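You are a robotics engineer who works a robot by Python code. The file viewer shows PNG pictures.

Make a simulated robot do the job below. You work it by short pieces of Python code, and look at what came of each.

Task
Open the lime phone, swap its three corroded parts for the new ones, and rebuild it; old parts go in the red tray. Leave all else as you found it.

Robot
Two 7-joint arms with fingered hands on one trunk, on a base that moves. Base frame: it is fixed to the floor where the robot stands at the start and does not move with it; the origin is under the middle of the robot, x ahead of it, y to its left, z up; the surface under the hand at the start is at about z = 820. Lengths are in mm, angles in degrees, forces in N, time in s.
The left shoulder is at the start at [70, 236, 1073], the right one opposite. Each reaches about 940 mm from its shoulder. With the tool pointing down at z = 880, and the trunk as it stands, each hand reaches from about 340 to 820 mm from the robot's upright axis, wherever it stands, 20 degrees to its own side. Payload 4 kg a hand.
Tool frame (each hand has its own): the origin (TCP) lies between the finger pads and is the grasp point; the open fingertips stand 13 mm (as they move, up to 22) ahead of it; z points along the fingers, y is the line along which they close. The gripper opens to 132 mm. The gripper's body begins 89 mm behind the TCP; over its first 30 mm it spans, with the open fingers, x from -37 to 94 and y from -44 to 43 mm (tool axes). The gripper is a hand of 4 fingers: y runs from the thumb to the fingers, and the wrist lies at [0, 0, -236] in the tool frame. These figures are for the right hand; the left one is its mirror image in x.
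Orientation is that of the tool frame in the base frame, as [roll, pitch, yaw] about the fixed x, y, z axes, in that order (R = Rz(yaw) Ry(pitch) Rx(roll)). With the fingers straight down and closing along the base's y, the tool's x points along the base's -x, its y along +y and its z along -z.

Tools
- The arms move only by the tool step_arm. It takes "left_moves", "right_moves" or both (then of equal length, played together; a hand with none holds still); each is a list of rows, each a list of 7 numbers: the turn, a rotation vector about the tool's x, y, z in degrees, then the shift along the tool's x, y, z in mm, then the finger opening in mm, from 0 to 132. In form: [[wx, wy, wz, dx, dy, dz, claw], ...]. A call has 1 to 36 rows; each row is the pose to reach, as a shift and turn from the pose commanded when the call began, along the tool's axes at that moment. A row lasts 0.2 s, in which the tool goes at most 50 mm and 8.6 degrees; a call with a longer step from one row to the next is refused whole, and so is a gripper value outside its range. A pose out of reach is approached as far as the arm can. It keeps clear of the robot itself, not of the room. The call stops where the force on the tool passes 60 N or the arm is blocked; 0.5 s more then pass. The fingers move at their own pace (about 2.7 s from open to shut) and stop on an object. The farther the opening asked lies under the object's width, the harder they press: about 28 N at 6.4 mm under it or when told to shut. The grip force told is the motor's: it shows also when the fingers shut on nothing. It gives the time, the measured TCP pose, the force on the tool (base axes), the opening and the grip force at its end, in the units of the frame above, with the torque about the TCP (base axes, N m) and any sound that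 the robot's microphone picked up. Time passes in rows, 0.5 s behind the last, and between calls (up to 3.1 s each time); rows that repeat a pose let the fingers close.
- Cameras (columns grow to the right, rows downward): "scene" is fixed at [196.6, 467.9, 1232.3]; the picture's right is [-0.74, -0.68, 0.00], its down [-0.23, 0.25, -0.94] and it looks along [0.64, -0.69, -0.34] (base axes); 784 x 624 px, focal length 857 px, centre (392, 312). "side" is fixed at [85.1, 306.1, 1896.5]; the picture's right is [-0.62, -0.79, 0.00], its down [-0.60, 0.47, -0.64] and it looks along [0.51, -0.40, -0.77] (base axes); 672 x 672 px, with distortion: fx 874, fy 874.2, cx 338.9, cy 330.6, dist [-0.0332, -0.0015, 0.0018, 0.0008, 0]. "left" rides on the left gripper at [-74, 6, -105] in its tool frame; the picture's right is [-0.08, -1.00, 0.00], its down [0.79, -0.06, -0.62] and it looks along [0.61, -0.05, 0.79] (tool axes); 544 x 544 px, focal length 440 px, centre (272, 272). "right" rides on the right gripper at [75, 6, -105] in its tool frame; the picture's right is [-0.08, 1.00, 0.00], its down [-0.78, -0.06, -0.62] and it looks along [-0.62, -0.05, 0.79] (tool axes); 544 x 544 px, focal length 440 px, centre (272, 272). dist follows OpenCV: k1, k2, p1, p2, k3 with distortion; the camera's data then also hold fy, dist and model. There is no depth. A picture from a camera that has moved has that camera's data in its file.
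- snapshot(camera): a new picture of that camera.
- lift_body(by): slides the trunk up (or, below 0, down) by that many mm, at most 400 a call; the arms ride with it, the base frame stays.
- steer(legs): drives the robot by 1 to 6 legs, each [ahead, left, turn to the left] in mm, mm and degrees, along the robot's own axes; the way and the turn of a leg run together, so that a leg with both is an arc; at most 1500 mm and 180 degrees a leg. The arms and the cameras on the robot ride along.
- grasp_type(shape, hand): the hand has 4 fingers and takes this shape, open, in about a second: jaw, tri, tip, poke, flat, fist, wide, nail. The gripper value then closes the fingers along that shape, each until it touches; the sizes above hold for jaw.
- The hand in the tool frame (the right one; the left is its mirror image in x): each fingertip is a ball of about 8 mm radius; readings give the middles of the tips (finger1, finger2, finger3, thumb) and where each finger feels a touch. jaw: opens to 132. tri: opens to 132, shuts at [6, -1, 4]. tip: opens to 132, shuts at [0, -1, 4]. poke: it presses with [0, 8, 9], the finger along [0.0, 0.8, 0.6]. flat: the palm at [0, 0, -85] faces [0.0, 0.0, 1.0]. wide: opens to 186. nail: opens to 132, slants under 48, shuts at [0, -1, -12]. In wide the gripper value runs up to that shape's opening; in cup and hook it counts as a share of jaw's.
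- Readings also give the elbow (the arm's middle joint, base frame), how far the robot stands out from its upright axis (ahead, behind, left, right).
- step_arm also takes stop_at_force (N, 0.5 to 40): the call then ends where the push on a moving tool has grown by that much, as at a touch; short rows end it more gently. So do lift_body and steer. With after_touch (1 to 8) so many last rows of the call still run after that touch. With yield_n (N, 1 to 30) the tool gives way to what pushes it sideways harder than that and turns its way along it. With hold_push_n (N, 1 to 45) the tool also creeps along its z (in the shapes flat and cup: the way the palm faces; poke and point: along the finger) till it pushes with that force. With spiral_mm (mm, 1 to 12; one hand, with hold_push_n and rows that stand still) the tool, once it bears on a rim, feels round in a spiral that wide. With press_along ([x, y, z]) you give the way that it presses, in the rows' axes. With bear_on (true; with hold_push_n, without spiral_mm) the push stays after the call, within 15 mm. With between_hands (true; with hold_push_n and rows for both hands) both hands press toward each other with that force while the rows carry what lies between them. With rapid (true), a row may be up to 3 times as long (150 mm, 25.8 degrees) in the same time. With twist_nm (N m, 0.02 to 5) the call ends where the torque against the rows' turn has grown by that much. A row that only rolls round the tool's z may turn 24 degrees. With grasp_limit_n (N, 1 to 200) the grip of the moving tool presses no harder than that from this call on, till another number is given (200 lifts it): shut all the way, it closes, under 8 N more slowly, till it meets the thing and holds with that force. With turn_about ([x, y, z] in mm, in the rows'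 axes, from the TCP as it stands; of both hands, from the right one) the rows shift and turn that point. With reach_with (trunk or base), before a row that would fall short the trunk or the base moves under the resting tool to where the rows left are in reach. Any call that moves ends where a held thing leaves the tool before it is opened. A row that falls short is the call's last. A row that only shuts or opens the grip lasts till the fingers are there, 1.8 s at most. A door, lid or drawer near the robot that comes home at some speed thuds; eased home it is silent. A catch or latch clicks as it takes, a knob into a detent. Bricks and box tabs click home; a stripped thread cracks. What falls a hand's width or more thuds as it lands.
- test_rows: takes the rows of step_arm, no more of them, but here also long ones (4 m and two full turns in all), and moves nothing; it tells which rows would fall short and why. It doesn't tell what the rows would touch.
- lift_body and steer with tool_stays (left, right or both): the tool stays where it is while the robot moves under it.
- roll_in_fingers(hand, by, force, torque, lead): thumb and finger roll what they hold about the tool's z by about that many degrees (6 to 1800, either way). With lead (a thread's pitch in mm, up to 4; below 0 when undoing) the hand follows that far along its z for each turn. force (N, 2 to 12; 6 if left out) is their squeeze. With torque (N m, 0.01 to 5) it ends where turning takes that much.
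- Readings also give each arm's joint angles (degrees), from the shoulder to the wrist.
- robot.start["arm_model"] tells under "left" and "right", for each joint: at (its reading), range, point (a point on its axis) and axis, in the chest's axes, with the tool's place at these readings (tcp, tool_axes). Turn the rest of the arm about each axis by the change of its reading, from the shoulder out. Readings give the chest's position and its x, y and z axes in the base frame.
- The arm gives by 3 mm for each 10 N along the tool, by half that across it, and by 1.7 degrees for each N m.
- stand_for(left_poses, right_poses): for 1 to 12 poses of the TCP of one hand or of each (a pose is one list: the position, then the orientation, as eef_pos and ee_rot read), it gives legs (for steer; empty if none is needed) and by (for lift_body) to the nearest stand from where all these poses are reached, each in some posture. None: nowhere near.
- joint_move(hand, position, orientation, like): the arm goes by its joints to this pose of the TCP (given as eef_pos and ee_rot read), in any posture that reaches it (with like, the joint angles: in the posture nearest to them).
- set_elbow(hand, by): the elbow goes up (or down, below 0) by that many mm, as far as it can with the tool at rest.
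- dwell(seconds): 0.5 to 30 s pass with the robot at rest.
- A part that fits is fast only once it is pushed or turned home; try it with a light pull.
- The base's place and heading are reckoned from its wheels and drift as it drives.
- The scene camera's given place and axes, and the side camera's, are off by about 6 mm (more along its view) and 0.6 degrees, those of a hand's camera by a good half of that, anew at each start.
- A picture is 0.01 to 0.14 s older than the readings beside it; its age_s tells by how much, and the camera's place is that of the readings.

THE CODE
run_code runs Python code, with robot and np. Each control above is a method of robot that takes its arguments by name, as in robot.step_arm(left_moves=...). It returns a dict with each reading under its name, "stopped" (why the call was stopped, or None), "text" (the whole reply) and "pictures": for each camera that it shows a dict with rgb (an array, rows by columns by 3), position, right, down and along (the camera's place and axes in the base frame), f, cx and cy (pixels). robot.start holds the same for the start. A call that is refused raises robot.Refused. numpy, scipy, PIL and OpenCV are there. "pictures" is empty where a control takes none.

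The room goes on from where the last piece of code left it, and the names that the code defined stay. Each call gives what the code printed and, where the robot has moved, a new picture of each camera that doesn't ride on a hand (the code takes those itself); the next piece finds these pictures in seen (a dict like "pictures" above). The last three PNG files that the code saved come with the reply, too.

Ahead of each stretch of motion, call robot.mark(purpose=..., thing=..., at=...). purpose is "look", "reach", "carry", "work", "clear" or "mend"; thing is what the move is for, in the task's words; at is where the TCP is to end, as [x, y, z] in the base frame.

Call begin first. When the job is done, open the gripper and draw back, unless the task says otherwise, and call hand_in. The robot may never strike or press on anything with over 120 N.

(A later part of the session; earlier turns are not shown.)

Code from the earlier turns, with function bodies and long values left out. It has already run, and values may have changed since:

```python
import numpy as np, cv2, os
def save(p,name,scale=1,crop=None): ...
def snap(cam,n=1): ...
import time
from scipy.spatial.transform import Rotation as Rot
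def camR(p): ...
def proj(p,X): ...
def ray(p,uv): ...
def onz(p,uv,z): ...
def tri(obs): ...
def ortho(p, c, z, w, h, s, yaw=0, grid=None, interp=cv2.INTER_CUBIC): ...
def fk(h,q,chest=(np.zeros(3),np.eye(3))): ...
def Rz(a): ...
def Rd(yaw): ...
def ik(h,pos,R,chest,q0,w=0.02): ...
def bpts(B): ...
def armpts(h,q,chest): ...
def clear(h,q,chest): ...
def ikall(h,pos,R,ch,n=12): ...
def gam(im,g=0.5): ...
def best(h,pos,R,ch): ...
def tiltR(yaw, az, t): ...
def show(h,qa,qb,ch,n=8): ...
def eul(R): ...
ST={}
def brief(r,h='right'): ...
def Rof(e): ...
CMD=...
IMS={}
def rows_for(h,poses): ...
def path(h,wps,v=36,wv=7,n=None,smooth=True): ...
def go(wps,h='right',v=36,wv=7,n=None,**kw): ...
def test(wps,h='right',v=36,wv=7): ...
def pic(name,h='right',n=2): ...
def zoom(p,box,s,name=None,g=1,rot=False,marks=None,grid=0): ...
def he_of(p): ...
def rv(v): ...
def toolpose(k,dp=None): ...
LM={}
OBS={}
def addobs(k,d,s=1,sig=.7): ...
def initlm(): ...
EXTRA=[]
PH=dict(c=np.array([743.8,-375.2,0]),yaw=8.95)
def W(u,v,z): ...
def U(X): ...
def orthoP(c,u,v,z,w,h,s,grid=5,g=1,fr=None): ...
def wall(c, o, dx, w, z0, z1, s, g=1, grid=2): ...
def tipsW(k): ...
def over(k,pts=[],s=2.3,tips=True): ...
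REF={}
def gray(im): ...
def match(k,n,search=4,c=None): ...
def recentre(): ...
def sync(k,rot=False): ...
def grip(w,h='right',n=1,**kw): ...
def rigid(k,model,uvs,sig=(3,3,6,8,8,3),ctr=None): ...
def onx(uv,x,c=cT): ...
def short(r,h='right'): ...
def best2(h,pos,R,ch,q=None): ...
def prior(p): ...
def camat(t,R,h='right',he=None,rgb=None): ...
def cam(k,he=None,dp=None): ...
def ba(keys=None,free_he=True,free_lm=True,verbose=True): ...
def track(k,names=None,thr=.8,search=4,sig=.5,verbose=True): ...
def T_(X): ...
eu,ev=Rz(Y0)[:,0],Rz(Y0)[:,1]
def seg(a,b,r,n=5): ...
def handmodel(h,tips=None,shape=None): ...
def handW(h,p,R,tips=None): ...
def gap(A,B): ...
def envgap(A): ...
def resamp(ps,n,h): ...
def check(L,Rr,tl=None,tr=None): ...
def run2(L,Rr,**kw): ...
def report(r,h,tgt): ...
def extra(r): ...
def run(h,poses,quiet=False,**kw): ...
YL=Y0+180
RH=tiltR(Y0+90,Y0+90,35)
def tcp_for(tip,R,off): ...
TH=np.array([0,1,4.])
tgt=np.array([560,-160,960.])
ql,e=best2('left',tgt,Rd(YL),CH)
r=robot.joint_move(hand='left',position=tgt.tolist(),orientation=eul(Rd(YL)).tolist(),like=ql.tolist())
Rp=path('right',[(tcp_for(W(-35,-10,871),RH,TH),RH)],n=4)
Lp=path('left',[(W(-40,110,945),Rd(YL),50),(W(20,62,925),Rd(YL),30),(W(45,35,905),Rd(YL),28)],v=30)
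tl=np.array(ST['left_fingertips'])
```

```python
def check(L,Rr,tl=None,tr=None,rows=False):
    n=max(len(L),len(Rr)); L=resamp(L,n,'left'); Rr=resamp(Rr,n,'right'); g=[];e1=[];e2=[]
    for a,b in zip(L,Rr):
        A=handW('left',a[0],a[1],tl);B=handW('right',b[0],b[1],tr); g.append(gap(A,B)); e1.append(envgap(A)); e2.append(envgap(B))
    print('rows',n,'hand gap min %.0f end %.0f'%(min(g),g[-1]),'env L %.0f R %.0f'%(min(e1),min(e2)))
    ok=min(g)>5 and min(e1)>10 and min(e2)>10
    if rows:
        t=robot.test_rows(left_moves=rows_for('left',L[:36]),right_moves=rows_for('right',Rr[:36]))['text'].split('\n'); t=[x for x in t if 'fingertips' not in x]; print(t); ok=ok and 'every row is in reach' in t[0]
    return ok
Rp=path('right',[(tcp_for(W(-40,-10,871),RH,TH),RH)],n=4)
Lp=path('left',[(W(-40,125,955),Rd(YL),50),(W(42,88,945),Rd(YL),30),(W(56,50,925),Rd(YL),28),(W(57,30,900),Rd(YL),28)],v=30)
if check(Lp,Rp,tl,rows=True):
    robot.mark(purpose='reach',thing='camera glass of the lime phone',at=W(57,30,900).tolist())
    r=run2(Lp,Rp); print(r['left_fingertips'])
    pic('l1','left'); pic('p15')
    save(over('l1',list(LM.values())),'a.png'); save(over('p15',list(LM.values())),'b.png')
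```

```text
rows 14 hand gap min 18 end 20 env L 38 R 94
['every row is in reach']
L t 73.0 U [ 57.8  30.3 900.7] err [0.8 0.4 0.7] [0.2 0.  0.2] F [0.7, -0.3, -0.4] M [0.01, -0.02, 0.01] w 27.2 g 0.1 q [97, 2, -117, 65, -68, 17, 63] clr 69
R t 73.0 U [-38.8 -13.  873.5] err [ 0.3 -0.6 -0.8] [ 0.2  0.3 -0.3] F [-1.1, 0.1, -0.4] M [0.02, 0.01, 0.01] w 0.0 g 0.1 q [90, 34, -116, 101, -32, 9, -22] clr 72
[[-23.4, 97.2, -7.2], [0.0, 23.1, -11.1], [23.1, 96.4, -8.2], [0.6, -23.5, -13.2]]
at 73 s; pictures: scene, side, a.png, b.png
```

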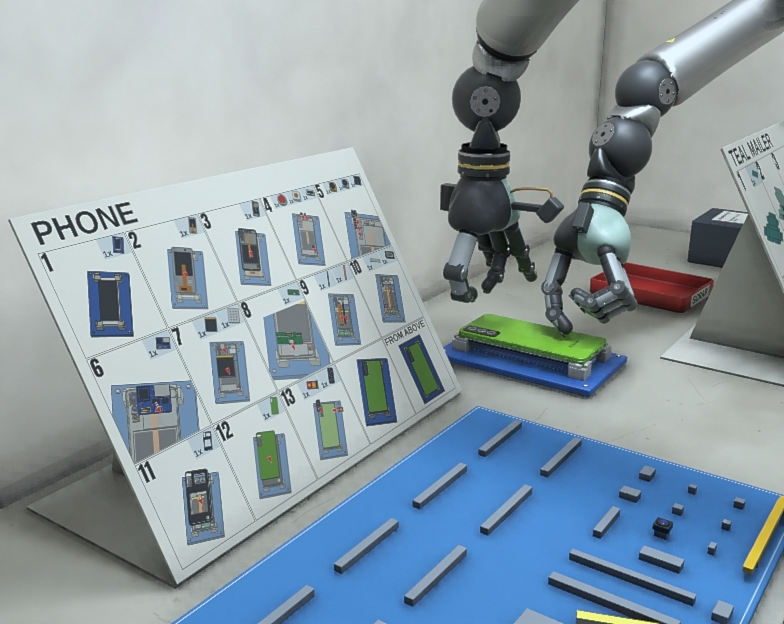

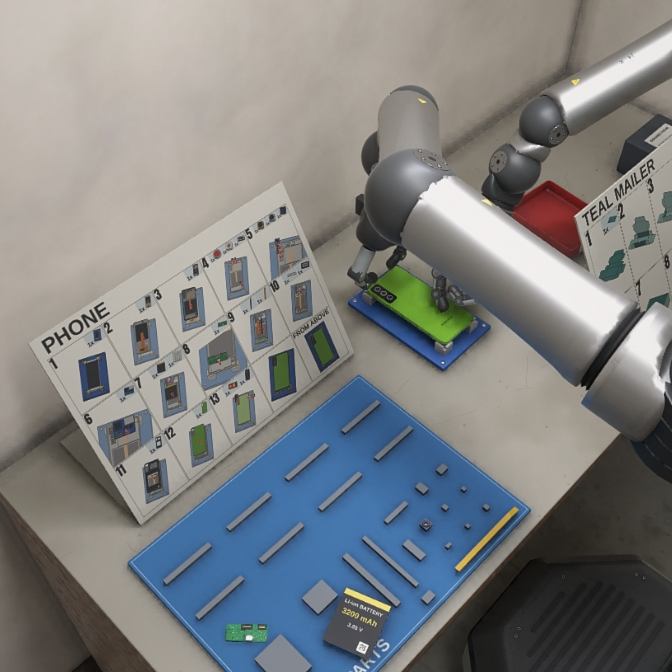

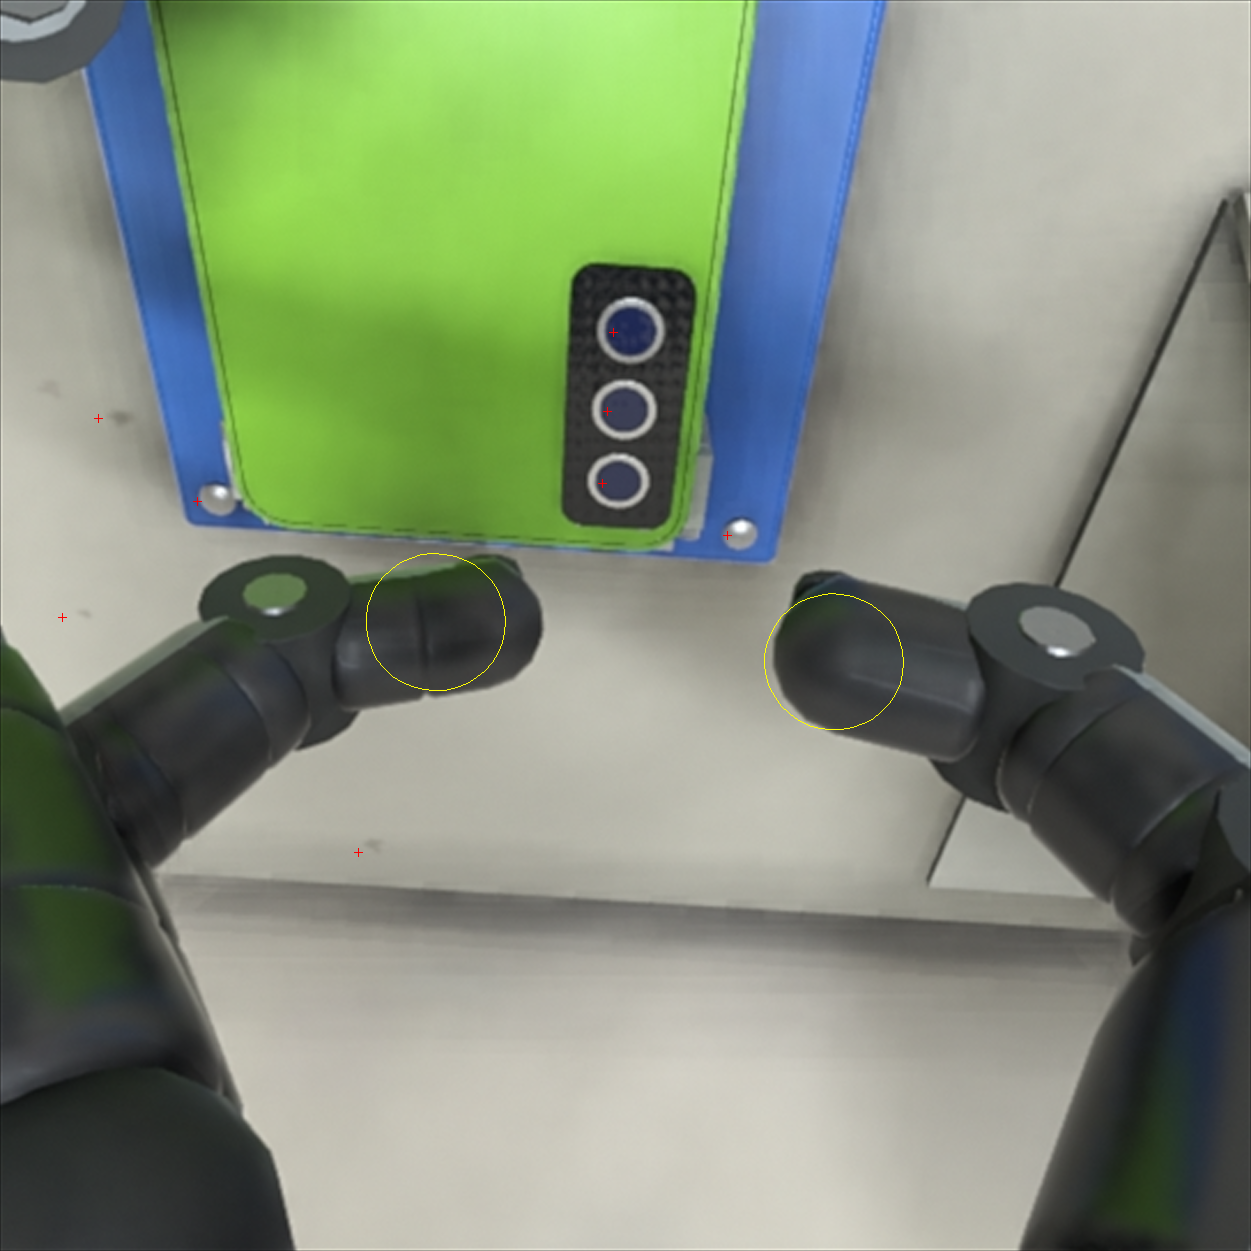

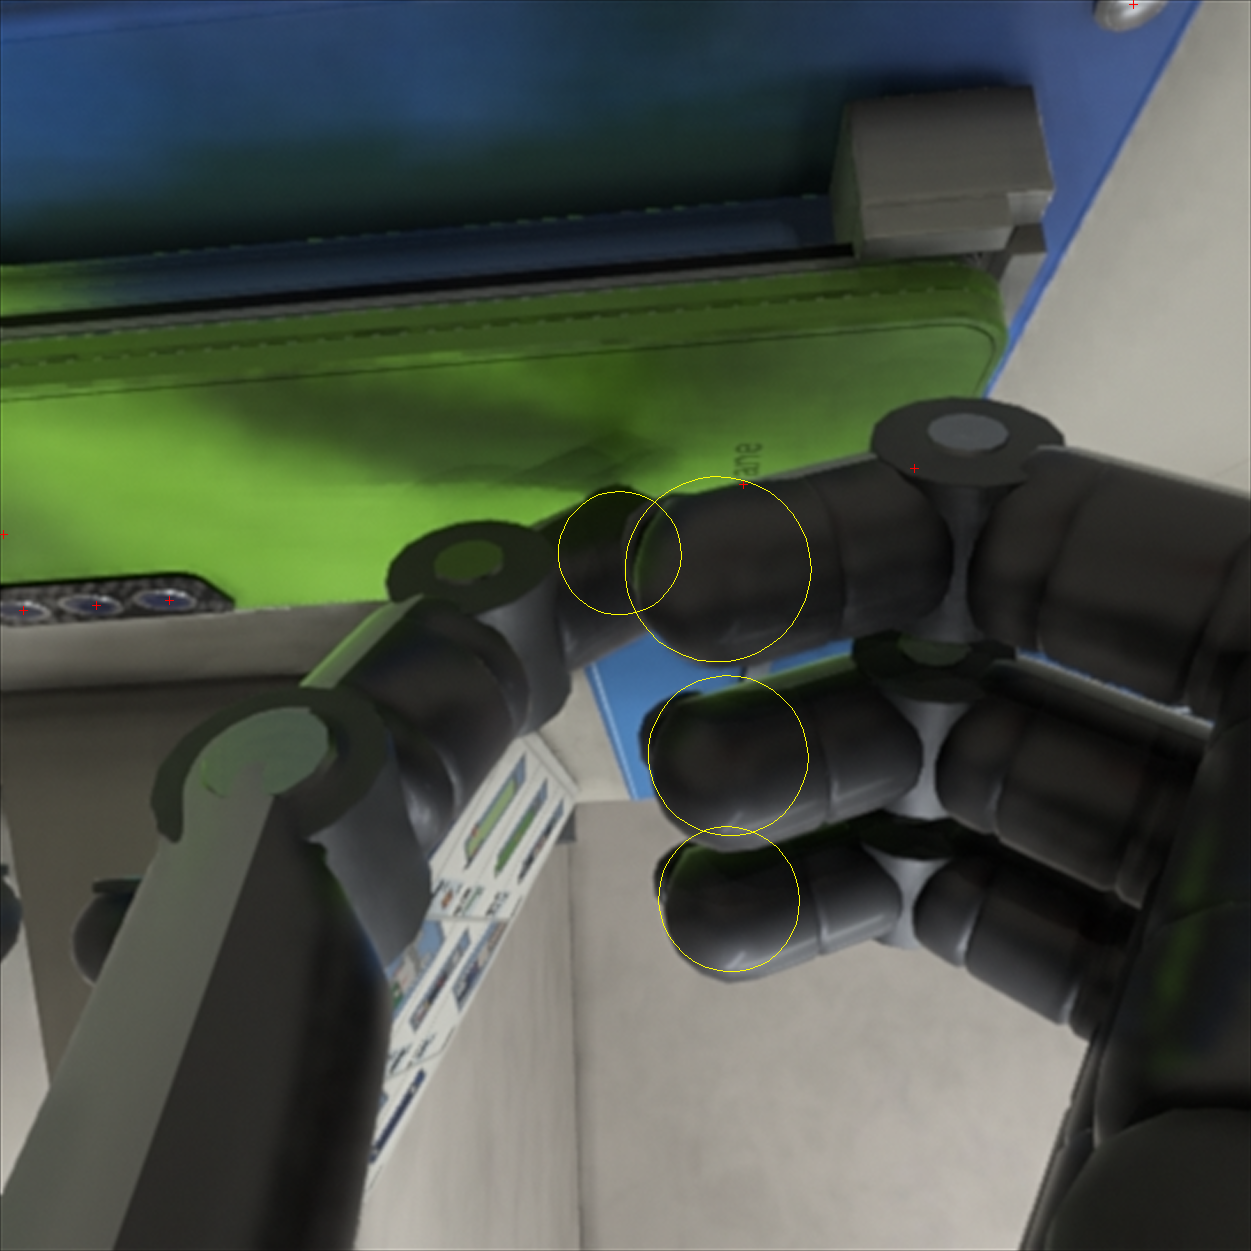

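```python
addobs('l1',dict(L1=(618,481),L2=(624,409),L3=(631,330),S3=(740,534),S4=(217,497),D2=(120,417),D3=(374,845),D4=(85,613)),2.3,.8)
addobs('p15',dict(L1=(20,611),L2=(91,605),L3=(164,600)),2.3,1.)
for k in ['p5','p6','p8','p10','p11','q0','q1','q2','q3','p9']:
    for kk in [x for x in OBS if x[0]==k]: del OBS[kk]
t=time.time(); ba(); print(time.time()-t); recentre(); print(PH)
save(over('l1',list(LM.values())),'a.png')
zoom(IMS['l1'],(140,220,440,340),5,'b.png',g=.55)
save(np.hstack([zoom(snap('scene',3)[0],(440,230,550,340),7,g=.6),zoom(IMS['p15'],(0,350,90,460),7,g=.5,rot=True)]),'c.png')
```

```text
HE {'right': array([-0.31, -0.32,  1.54,  0.01, -0.16,  0.03]), 'left': array([-0.52,  1.22, -0.84, -0.23, -0.02,  0.12])}
l1 [-0.03 -0.11  0.05 -0.03 -0.   -0.02] n 8 rms px 0.33 []
p0 [ 0.16 -0.27 -0.1  -0.04 -0.08 -0.04] n 10 rms px 0.34 []
p1 [-0.06 -0.61 -0.   -0.07 -0.05 -0.04] n 12 rms px 0.29 []
p12 [-0.37 -1.06 -0.29 -0.07 -0.04 -0.03] n 6 rms px 0.14 []
p13 [-0.05  0.32  0.32  0.06  0.02  0.05] n 8 rms px 0.22 []
p14 [ 0.19  0.15  0.   -0.01  0.02 -0.01] n 4 rms px 0.31 []
p15 [-0.07 -0.04 -0.01 -0.    0.   -0.01] n 3 rms px 0.50 []
p2 [ 0.02  0.05  0.26  0.03  0.03 -0.04] n 7 rms px 0.20 []
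p3 [-0.18  0.65  0.1  -0.01  0.06  0.03] n 9 rms px 0.34 []
p4 [ 0.36  0.32 -0.82  0.02  0.05  0.06] n 9 rms px 0.23 []
1.288254737854004
{'c': array([ 745.41, -381.78,    0.  ]), 'yaw': 8.803693853184502}
at 73 s; pictures: a.png, b.png, c.png
```

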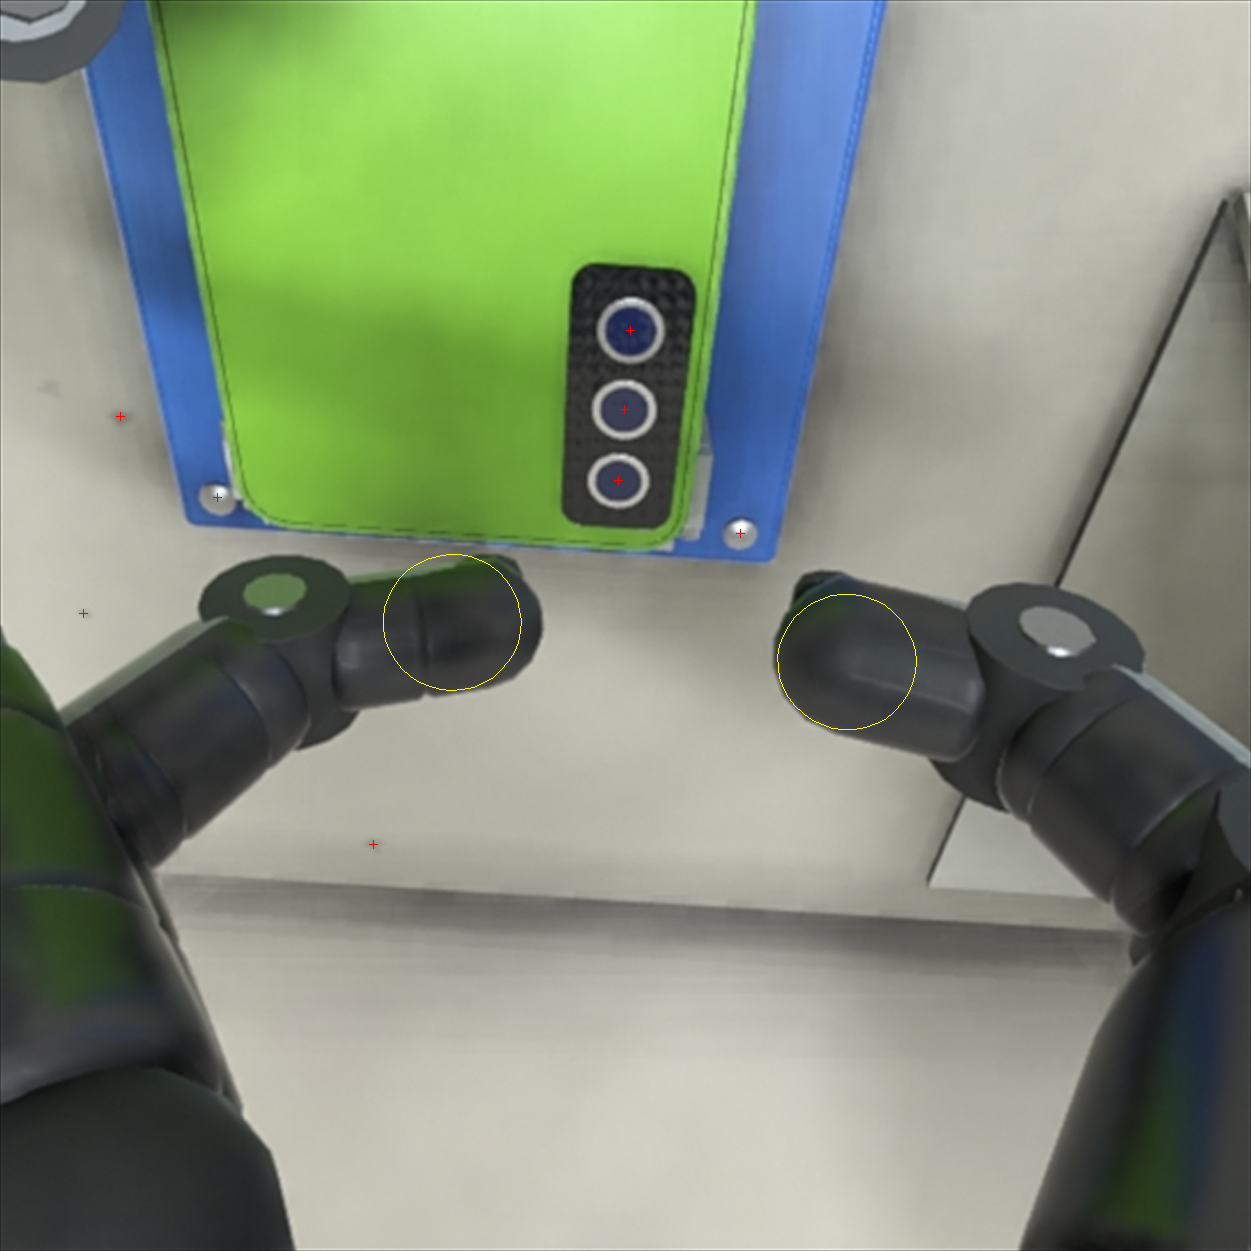

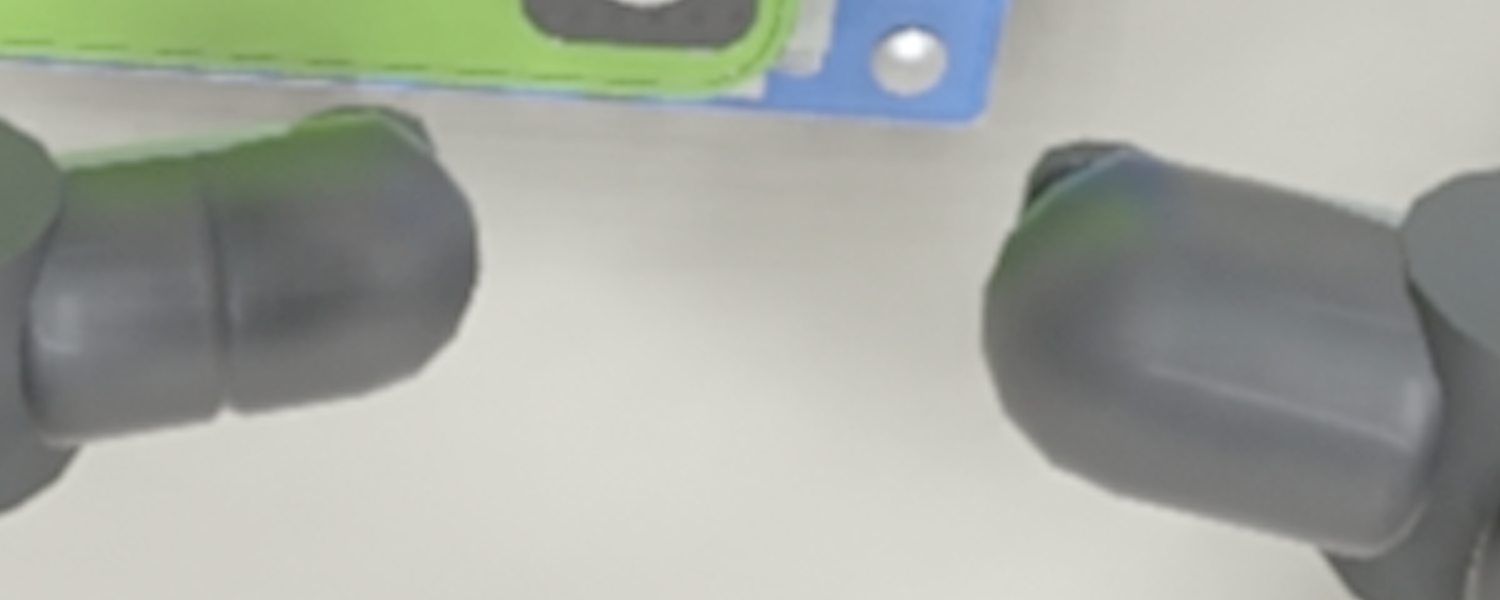

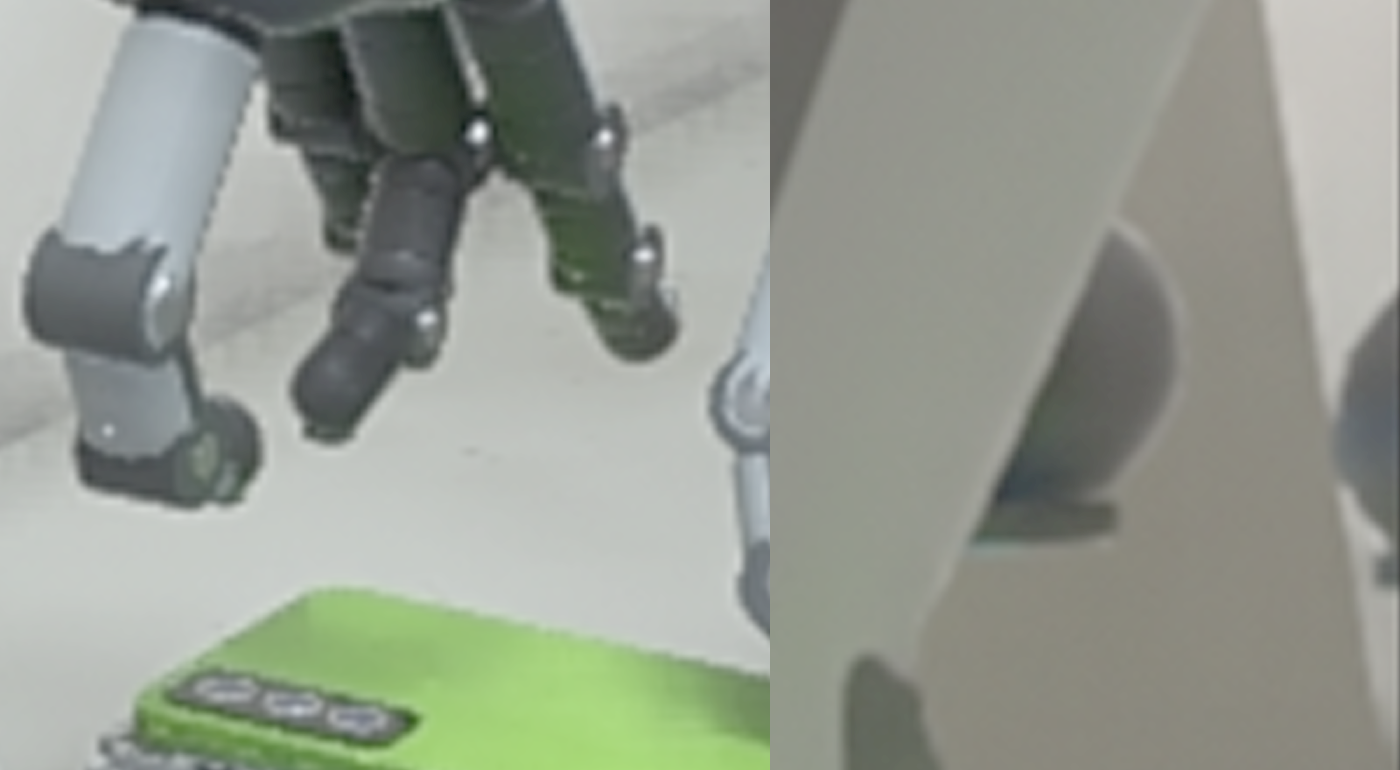

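```python
EXTRA.append(lambda he,L:np.array([(he['right'][2]+.3)/.5,(L['T'][2]-857.5)/.3]))
ba(); recentre(); Y0=PH['yaw']; YL=Y0+180; eu,ev=Rz(Y0)[:,0],Rz(Y0)[:,1]; print(PH)
for n in sorted(LM): print(n,U(LM[n]))
def intool(h,uv,x=0):
    c=camat(np.zeros(3),np.eye(3),h); d=ray(c,uv); return c['position']+d*(x-c['position'][0])/d[0]
print('pads',intool('left',(140+480/5,220+265/5)),intool('left',(140+983/5,220+310/5)))
print('nail near corners',intool('left',(140+420/5,220+122/5),-4),intool('left',(140+1040/5,220+155/5),-4))
c=cam('p15'); t,R=toolpose('l1')
d=ray(c,(50,382.6)); s_=((t+R@[0,18,0]-c['position'])@ev)/(d@ev); print('nail bottom',R.T@(c['position']+s_*d-t))
save(orthoP(cam('l1'),56,20,859,50,64,20,5,.8),'a.png')
```

```text
HE {'right': array([-0.55, -0.54, -0.05,  0.01, -0.13,  0.02]), 'left': array([-0.24,  1.27, -2.05, -0.25, -0.  ,  0.12])}
l1 [-0.   -0.11  0.1  -0.03 -0.   -0.02] n 8 rms px 0.33 []
p0 [ 0.16 -0.23 -0.02 -0.03 -0.09 -0.04] n 10 rms px 0.34 []
p1 [-0.07 -0.57 -0.02 -0.07 -0.05 -0.04] n 12 rms px 0.30 []
p12 [-0.34 -1.21 -0.33 -0.08 -0.04 -0.04] n 6 rms px 0.14 []
p13 [-0.02  0.19  0.27  0.04  0.01  0.05] n 8 rms px 0.22 []
p14 [ 0.16  0.37  0.05 -0.    0.03  0.  ] n 4 rms px 0.42 []
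p15 [-0.19  0.03  0.03  0.    0.    0.  ] n 3 rms px 0.47 []
p2 [ 0.18 -0.36  0.13  0.03  0.02 -0.05] n 7 rms px 0.20 []
p3 [-0.18  0.7   0.01 -0.01  0.06  0.03] n 9 rms px 0.33 []
p4 [ 0.35  0.37 -0.97  0.02  0.04  0.06] n 9 rms px 0.25 []
{'c': array([ 745.72, -381.86,    0.  ]), 'yaw': 8.806045384619505}
D1 [  62.47 -121.89  820.06]
D2 [ 83.57 -74.52 820.06]
D3 [213.54 -33.49 820.07]
D4 [135.57 -94.64 819.98]
L1 [ 67.71  25.93 859.69]
L2 [ 54.77  25.95 859.68]
L3 [ 41.84  25.96 859.68]
S1 [-93.15  52.43 833.03]
S2 [-93.31 -52.43 833.03]
S3 [ 93.35  52.61 833.04]
S4 [ 93.12 -52.61 833.05]
T [-55.47  -0.07 857.5 ]
pads [  0.    12.59 -12.7 ] [  0.   -14.75 -13.89]
nail near corners [-4.   16.54 -5.31] [ -4.   -18.36  -4.6 ]
nail bottom [-19.39  17.97  -5.84]
at 73 s; pictures: a.png
```

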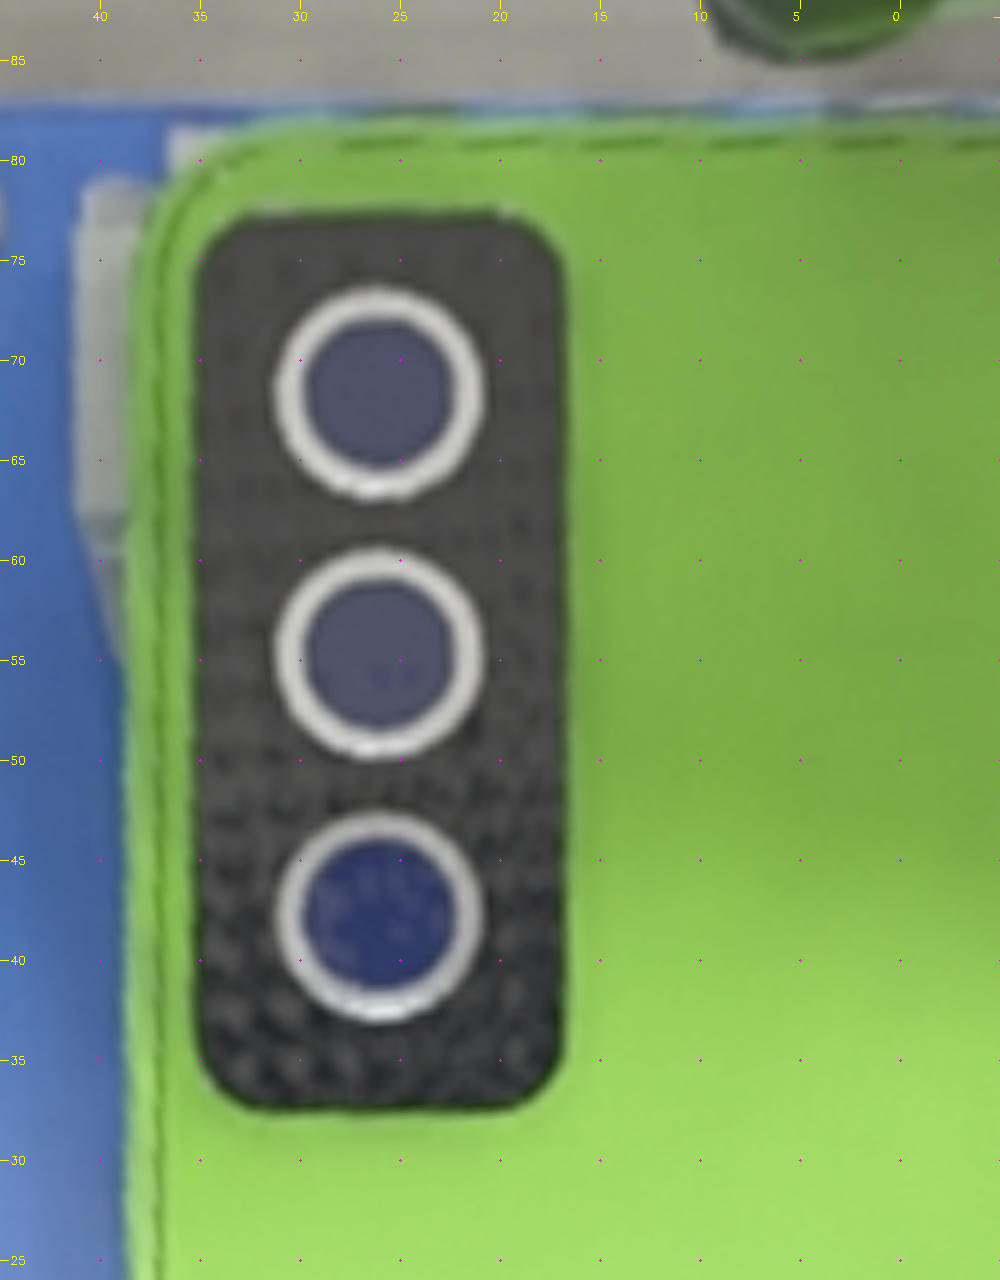

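```python
def locate(k,names=None,thr=.8,search=4,verbose=True):
    track(k,names,thr,search,verbose=verbose); ba([k],False,False,verbose=False); 
    track(k,names,thr,2,verbose=False); ba([k],False,False,verbose=verbose)
    t,R=toolpose(k)
    if verbose: print('  tool U',U(t),'rot err',Rot.from_matrix(R@IMS[k]['cmd'][1].T).as_rotvec(degrees=True))
    return t,R
for n,hs in dict(L1=6,L2=6,L3=6,S3=5.5,S4=4.5,D2=6,D3=6,D4=6).items(): REF[n]=('l1',hs)
sync('l1')
robot.mark(purpose='reach',thing='camera glass of the lime phone',at=W(55,25,860).tolist())
r=go([(W(55,25,860),Rd(YL),15.5)],'left',v=10); print(r['left_fingertips'])
pic('l2','left'); locate('l2'); pic('p16')
save(over('l2',list(LM.values())),'a.png'); 
save(np.hstack([zoom(snap('scene',3)[0],(440,260,550,370),7,g=.7),zoom(IMS['p16'],(0,215,110,325),7,g=.6,rot=True)]),'c.png')
```

```text
sync [ 0.37 -0.09  1.18] [0.11 0.06 0.13]
L t 74.7 U [ 54.3  24.8 859.4] err [-0.6 -0.3 -0.6] [0.2 0.1 0.1] F [0.0, -0.1, -0.5] M [0.01, 0.0, -0.03] w 15.7 g 0.1 q [93, 1, -118, 62, -65, 15, 63] clr 66
[[-22.8, 102.3, -12.4], [0.5, 15.8, -11.2], [23.3, 101.7, -11.6], [-0.3, -18.5, -12.7]]
l2 L1(1.1,0.3)0.98 L2(1.0,0.3)0.98 L3(0.9,0.3)0.96 D2(0.9,-0.0)0.94 D3(1.8,0.4)0.98
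l2 [-0.4  -0.34 -0.73 -0.03  0.01 -0.07] n 5 rms px 0.29 []
  tool U [ 53.54  24.52 859.13] rot err [0.1  0.09 0.01]
at 75 s; pictures: scene, side, a.png, c.png
```

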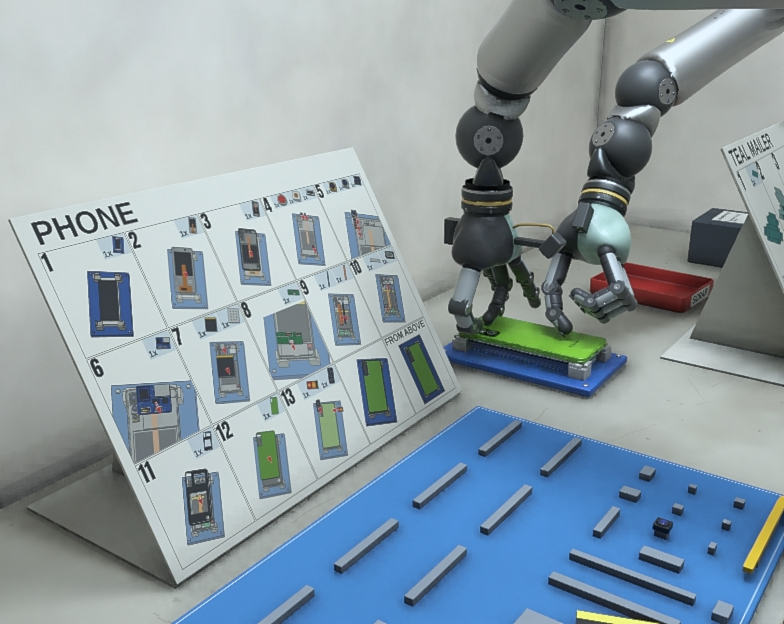

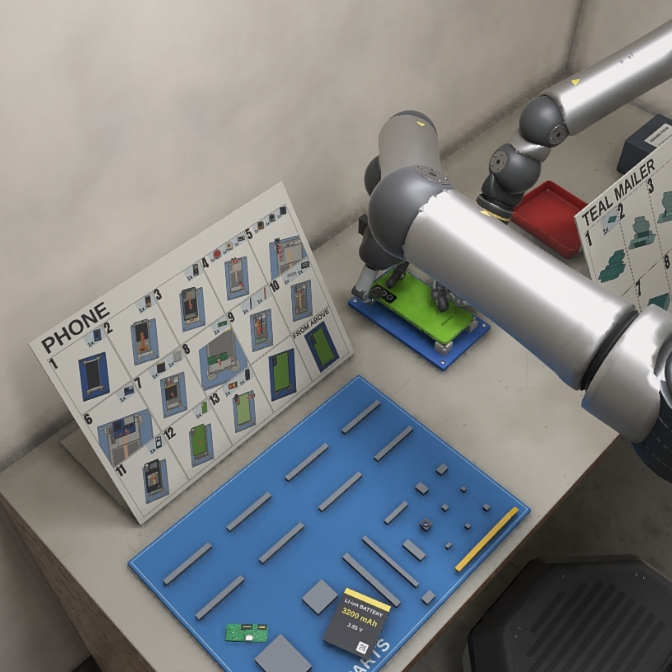

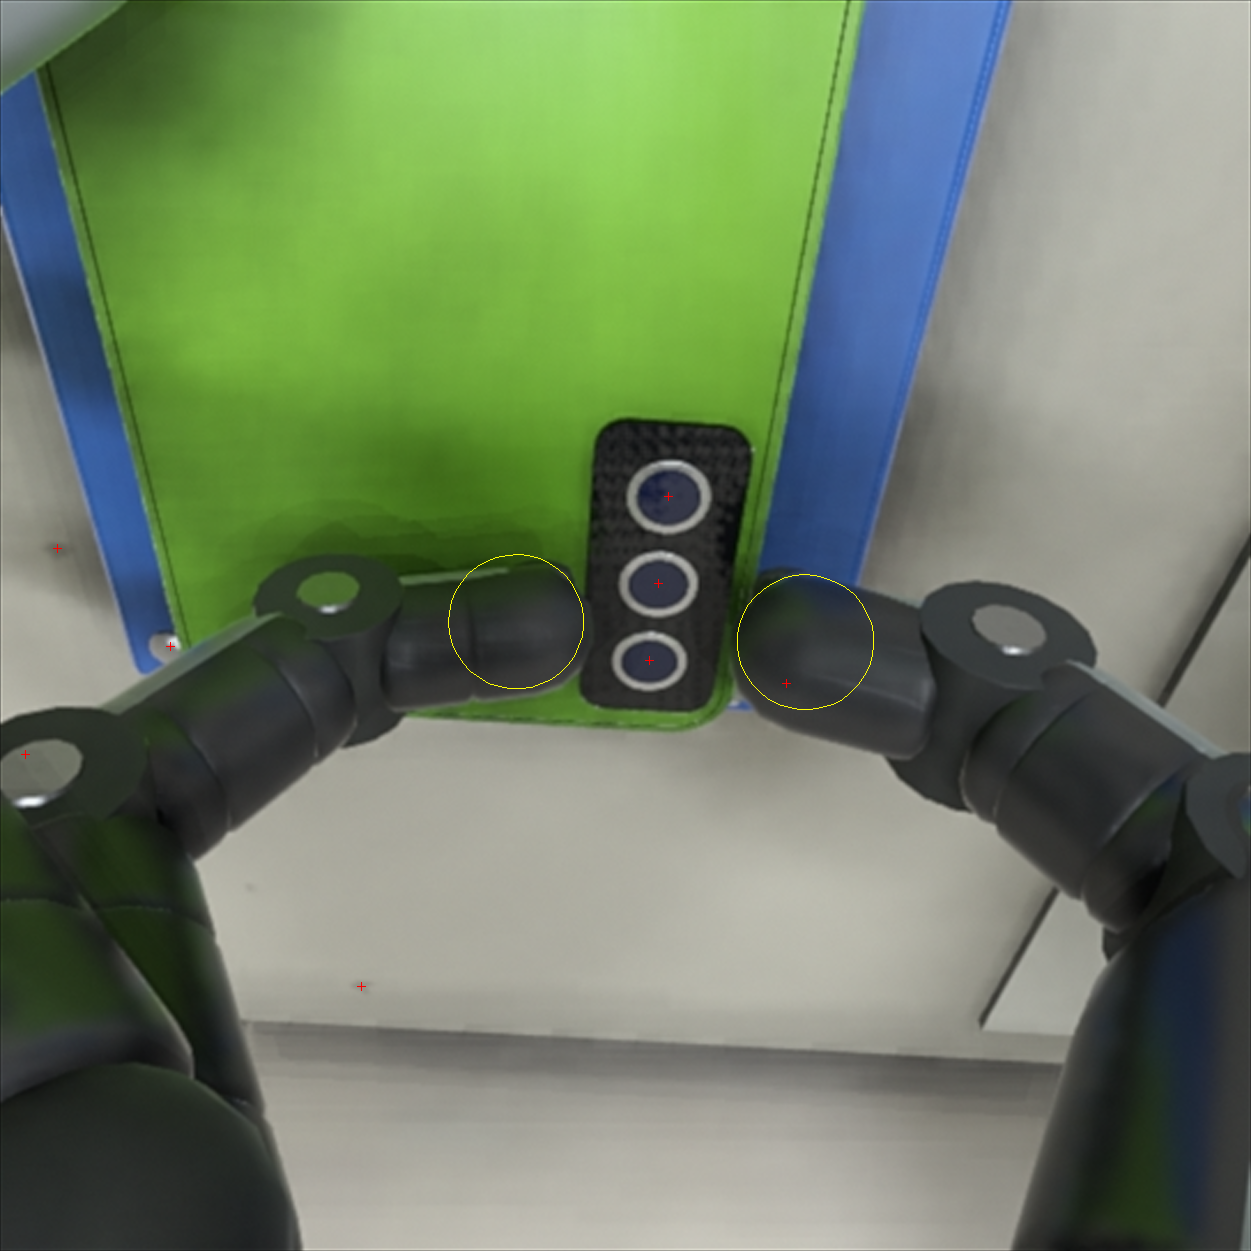

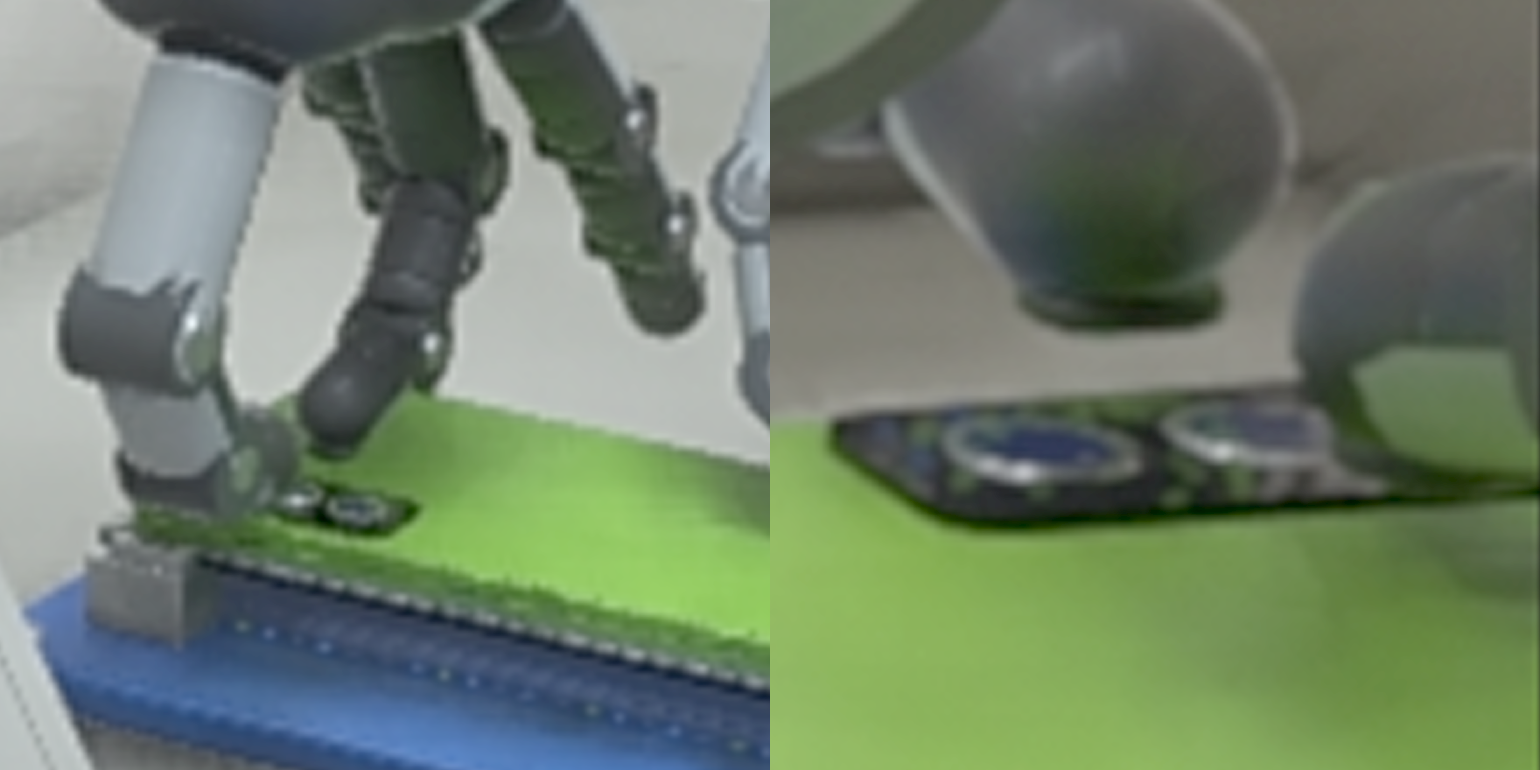

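```python
t,R=toolpose('l2')
for uv in [(572,575),(757,582)]: x=intool('left',np.array(uv)/2.3,-3.5); print(x,U(t+R@x))
def down_in(h): return (CMD[h]['R'].T@[0,0,-1.]).round(3).tolist()
def hold(F,n=6):
    c=CMD['right']
    r=run('right',[(c['p'],c['R'],c['w'])]*n,hold_push_n=F,bear_on=True,press_along=down_in('right')); return r
robot.mark(purpose='work',thing='lime phone, held down',at=(CMD['right']['p']-[0,0,5]).tolist())
r=hold(14)
sync('l2')
robot.mark(purpose='reach',thing='camera glass of the lime phone',at=W(55,24.8,854).tolist())
r=go([(W(54.8,24.8,856.5),Rd(YL),15.5)],'left',n=2,quiet=True)
c=CMD['left']; r=run('left',[(c['p'],c['R'],15.5)]*5,hold_push_n=3); print(r['right_contact_force'])
pic('l3','left'); locate('l3'); pic('p17')
save(over('l3',list(LM.values())),'a.png'); 
save(np.hstack([zoom(snap('scene',3)[0],(440,260,550,370),7,g=.7),zoom(IMS['p17'],(0,225,110,335),7,g=.6,rot=True)]),'c.png')
```

```text
[-3.5   9.6  -6.53] [ 50.06  14.92 865.65]
[ -3.5  -12.98  -5.49] [ 50.05  37.49 864.65]
R t 76.3 U [-36.3 -12.8 871.1] err [ 3.1  0.3 -3.2] [ 0.6 -0.1 -0.3] F [3.6, -2.4, 15.0] M [0.03, 0.08, -0.01] w 0.0 g 0.0 q [90, 34, -116, 100, -31, 9, -23] clr 69
   >> left_mean force: [0.04, -0.13, -0.02]
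   >> right_mean force: [2.79, -0.73, 11.58]
   >> right_still pressing with: 14
   >> right_touch: [-, -, -, [6.1, 5.2, 12.9]]
sync [-1.37 -0.69 -0.87] [0.1  0.09 0.01]
L t 78.4 U [ 55.3  24.6 852.8] err [ 0.5 -0.1 -3.7] [0.2 0.  0.1] F [-0.2, 0.1, 2.4] M [-0.03, 0.0, -0.02] w 16.5 g 0.1 q [92, 0, -119, 61, -65, 15, 62] clr 66
   >> left_mean force: [-0.03, -0.04, 1.18]
   >> left_touch: [-, [-0.7, 15.8, -4.1], -, [0.4, -12.3, -2.8]]
   >> right_mean force: [-0.08, -2.42, 15.12]
   >> right_still pressing with: 14
   >> right_touch: [-, -, -, [5.7, 3.3, 13.4]]
[-0.7, -2.8, 14.9]
l3 L1(-0.5,-0.4)0.99 L2(-0.5,-0.4)0.97 L3(-0.4,-0.4)0.95 D3(-1.4,-0.0)0.96
l3 [ 0.21  0.34  0.32 -0.03 -0.06 -0.03] n 4 rms px 0.29 []
  tool U [ 54.95  25.22 853.95] rot err [ 0.12 -0.03  0.05]
at 78 s; pictures: scene, side, a.png, c.png
```

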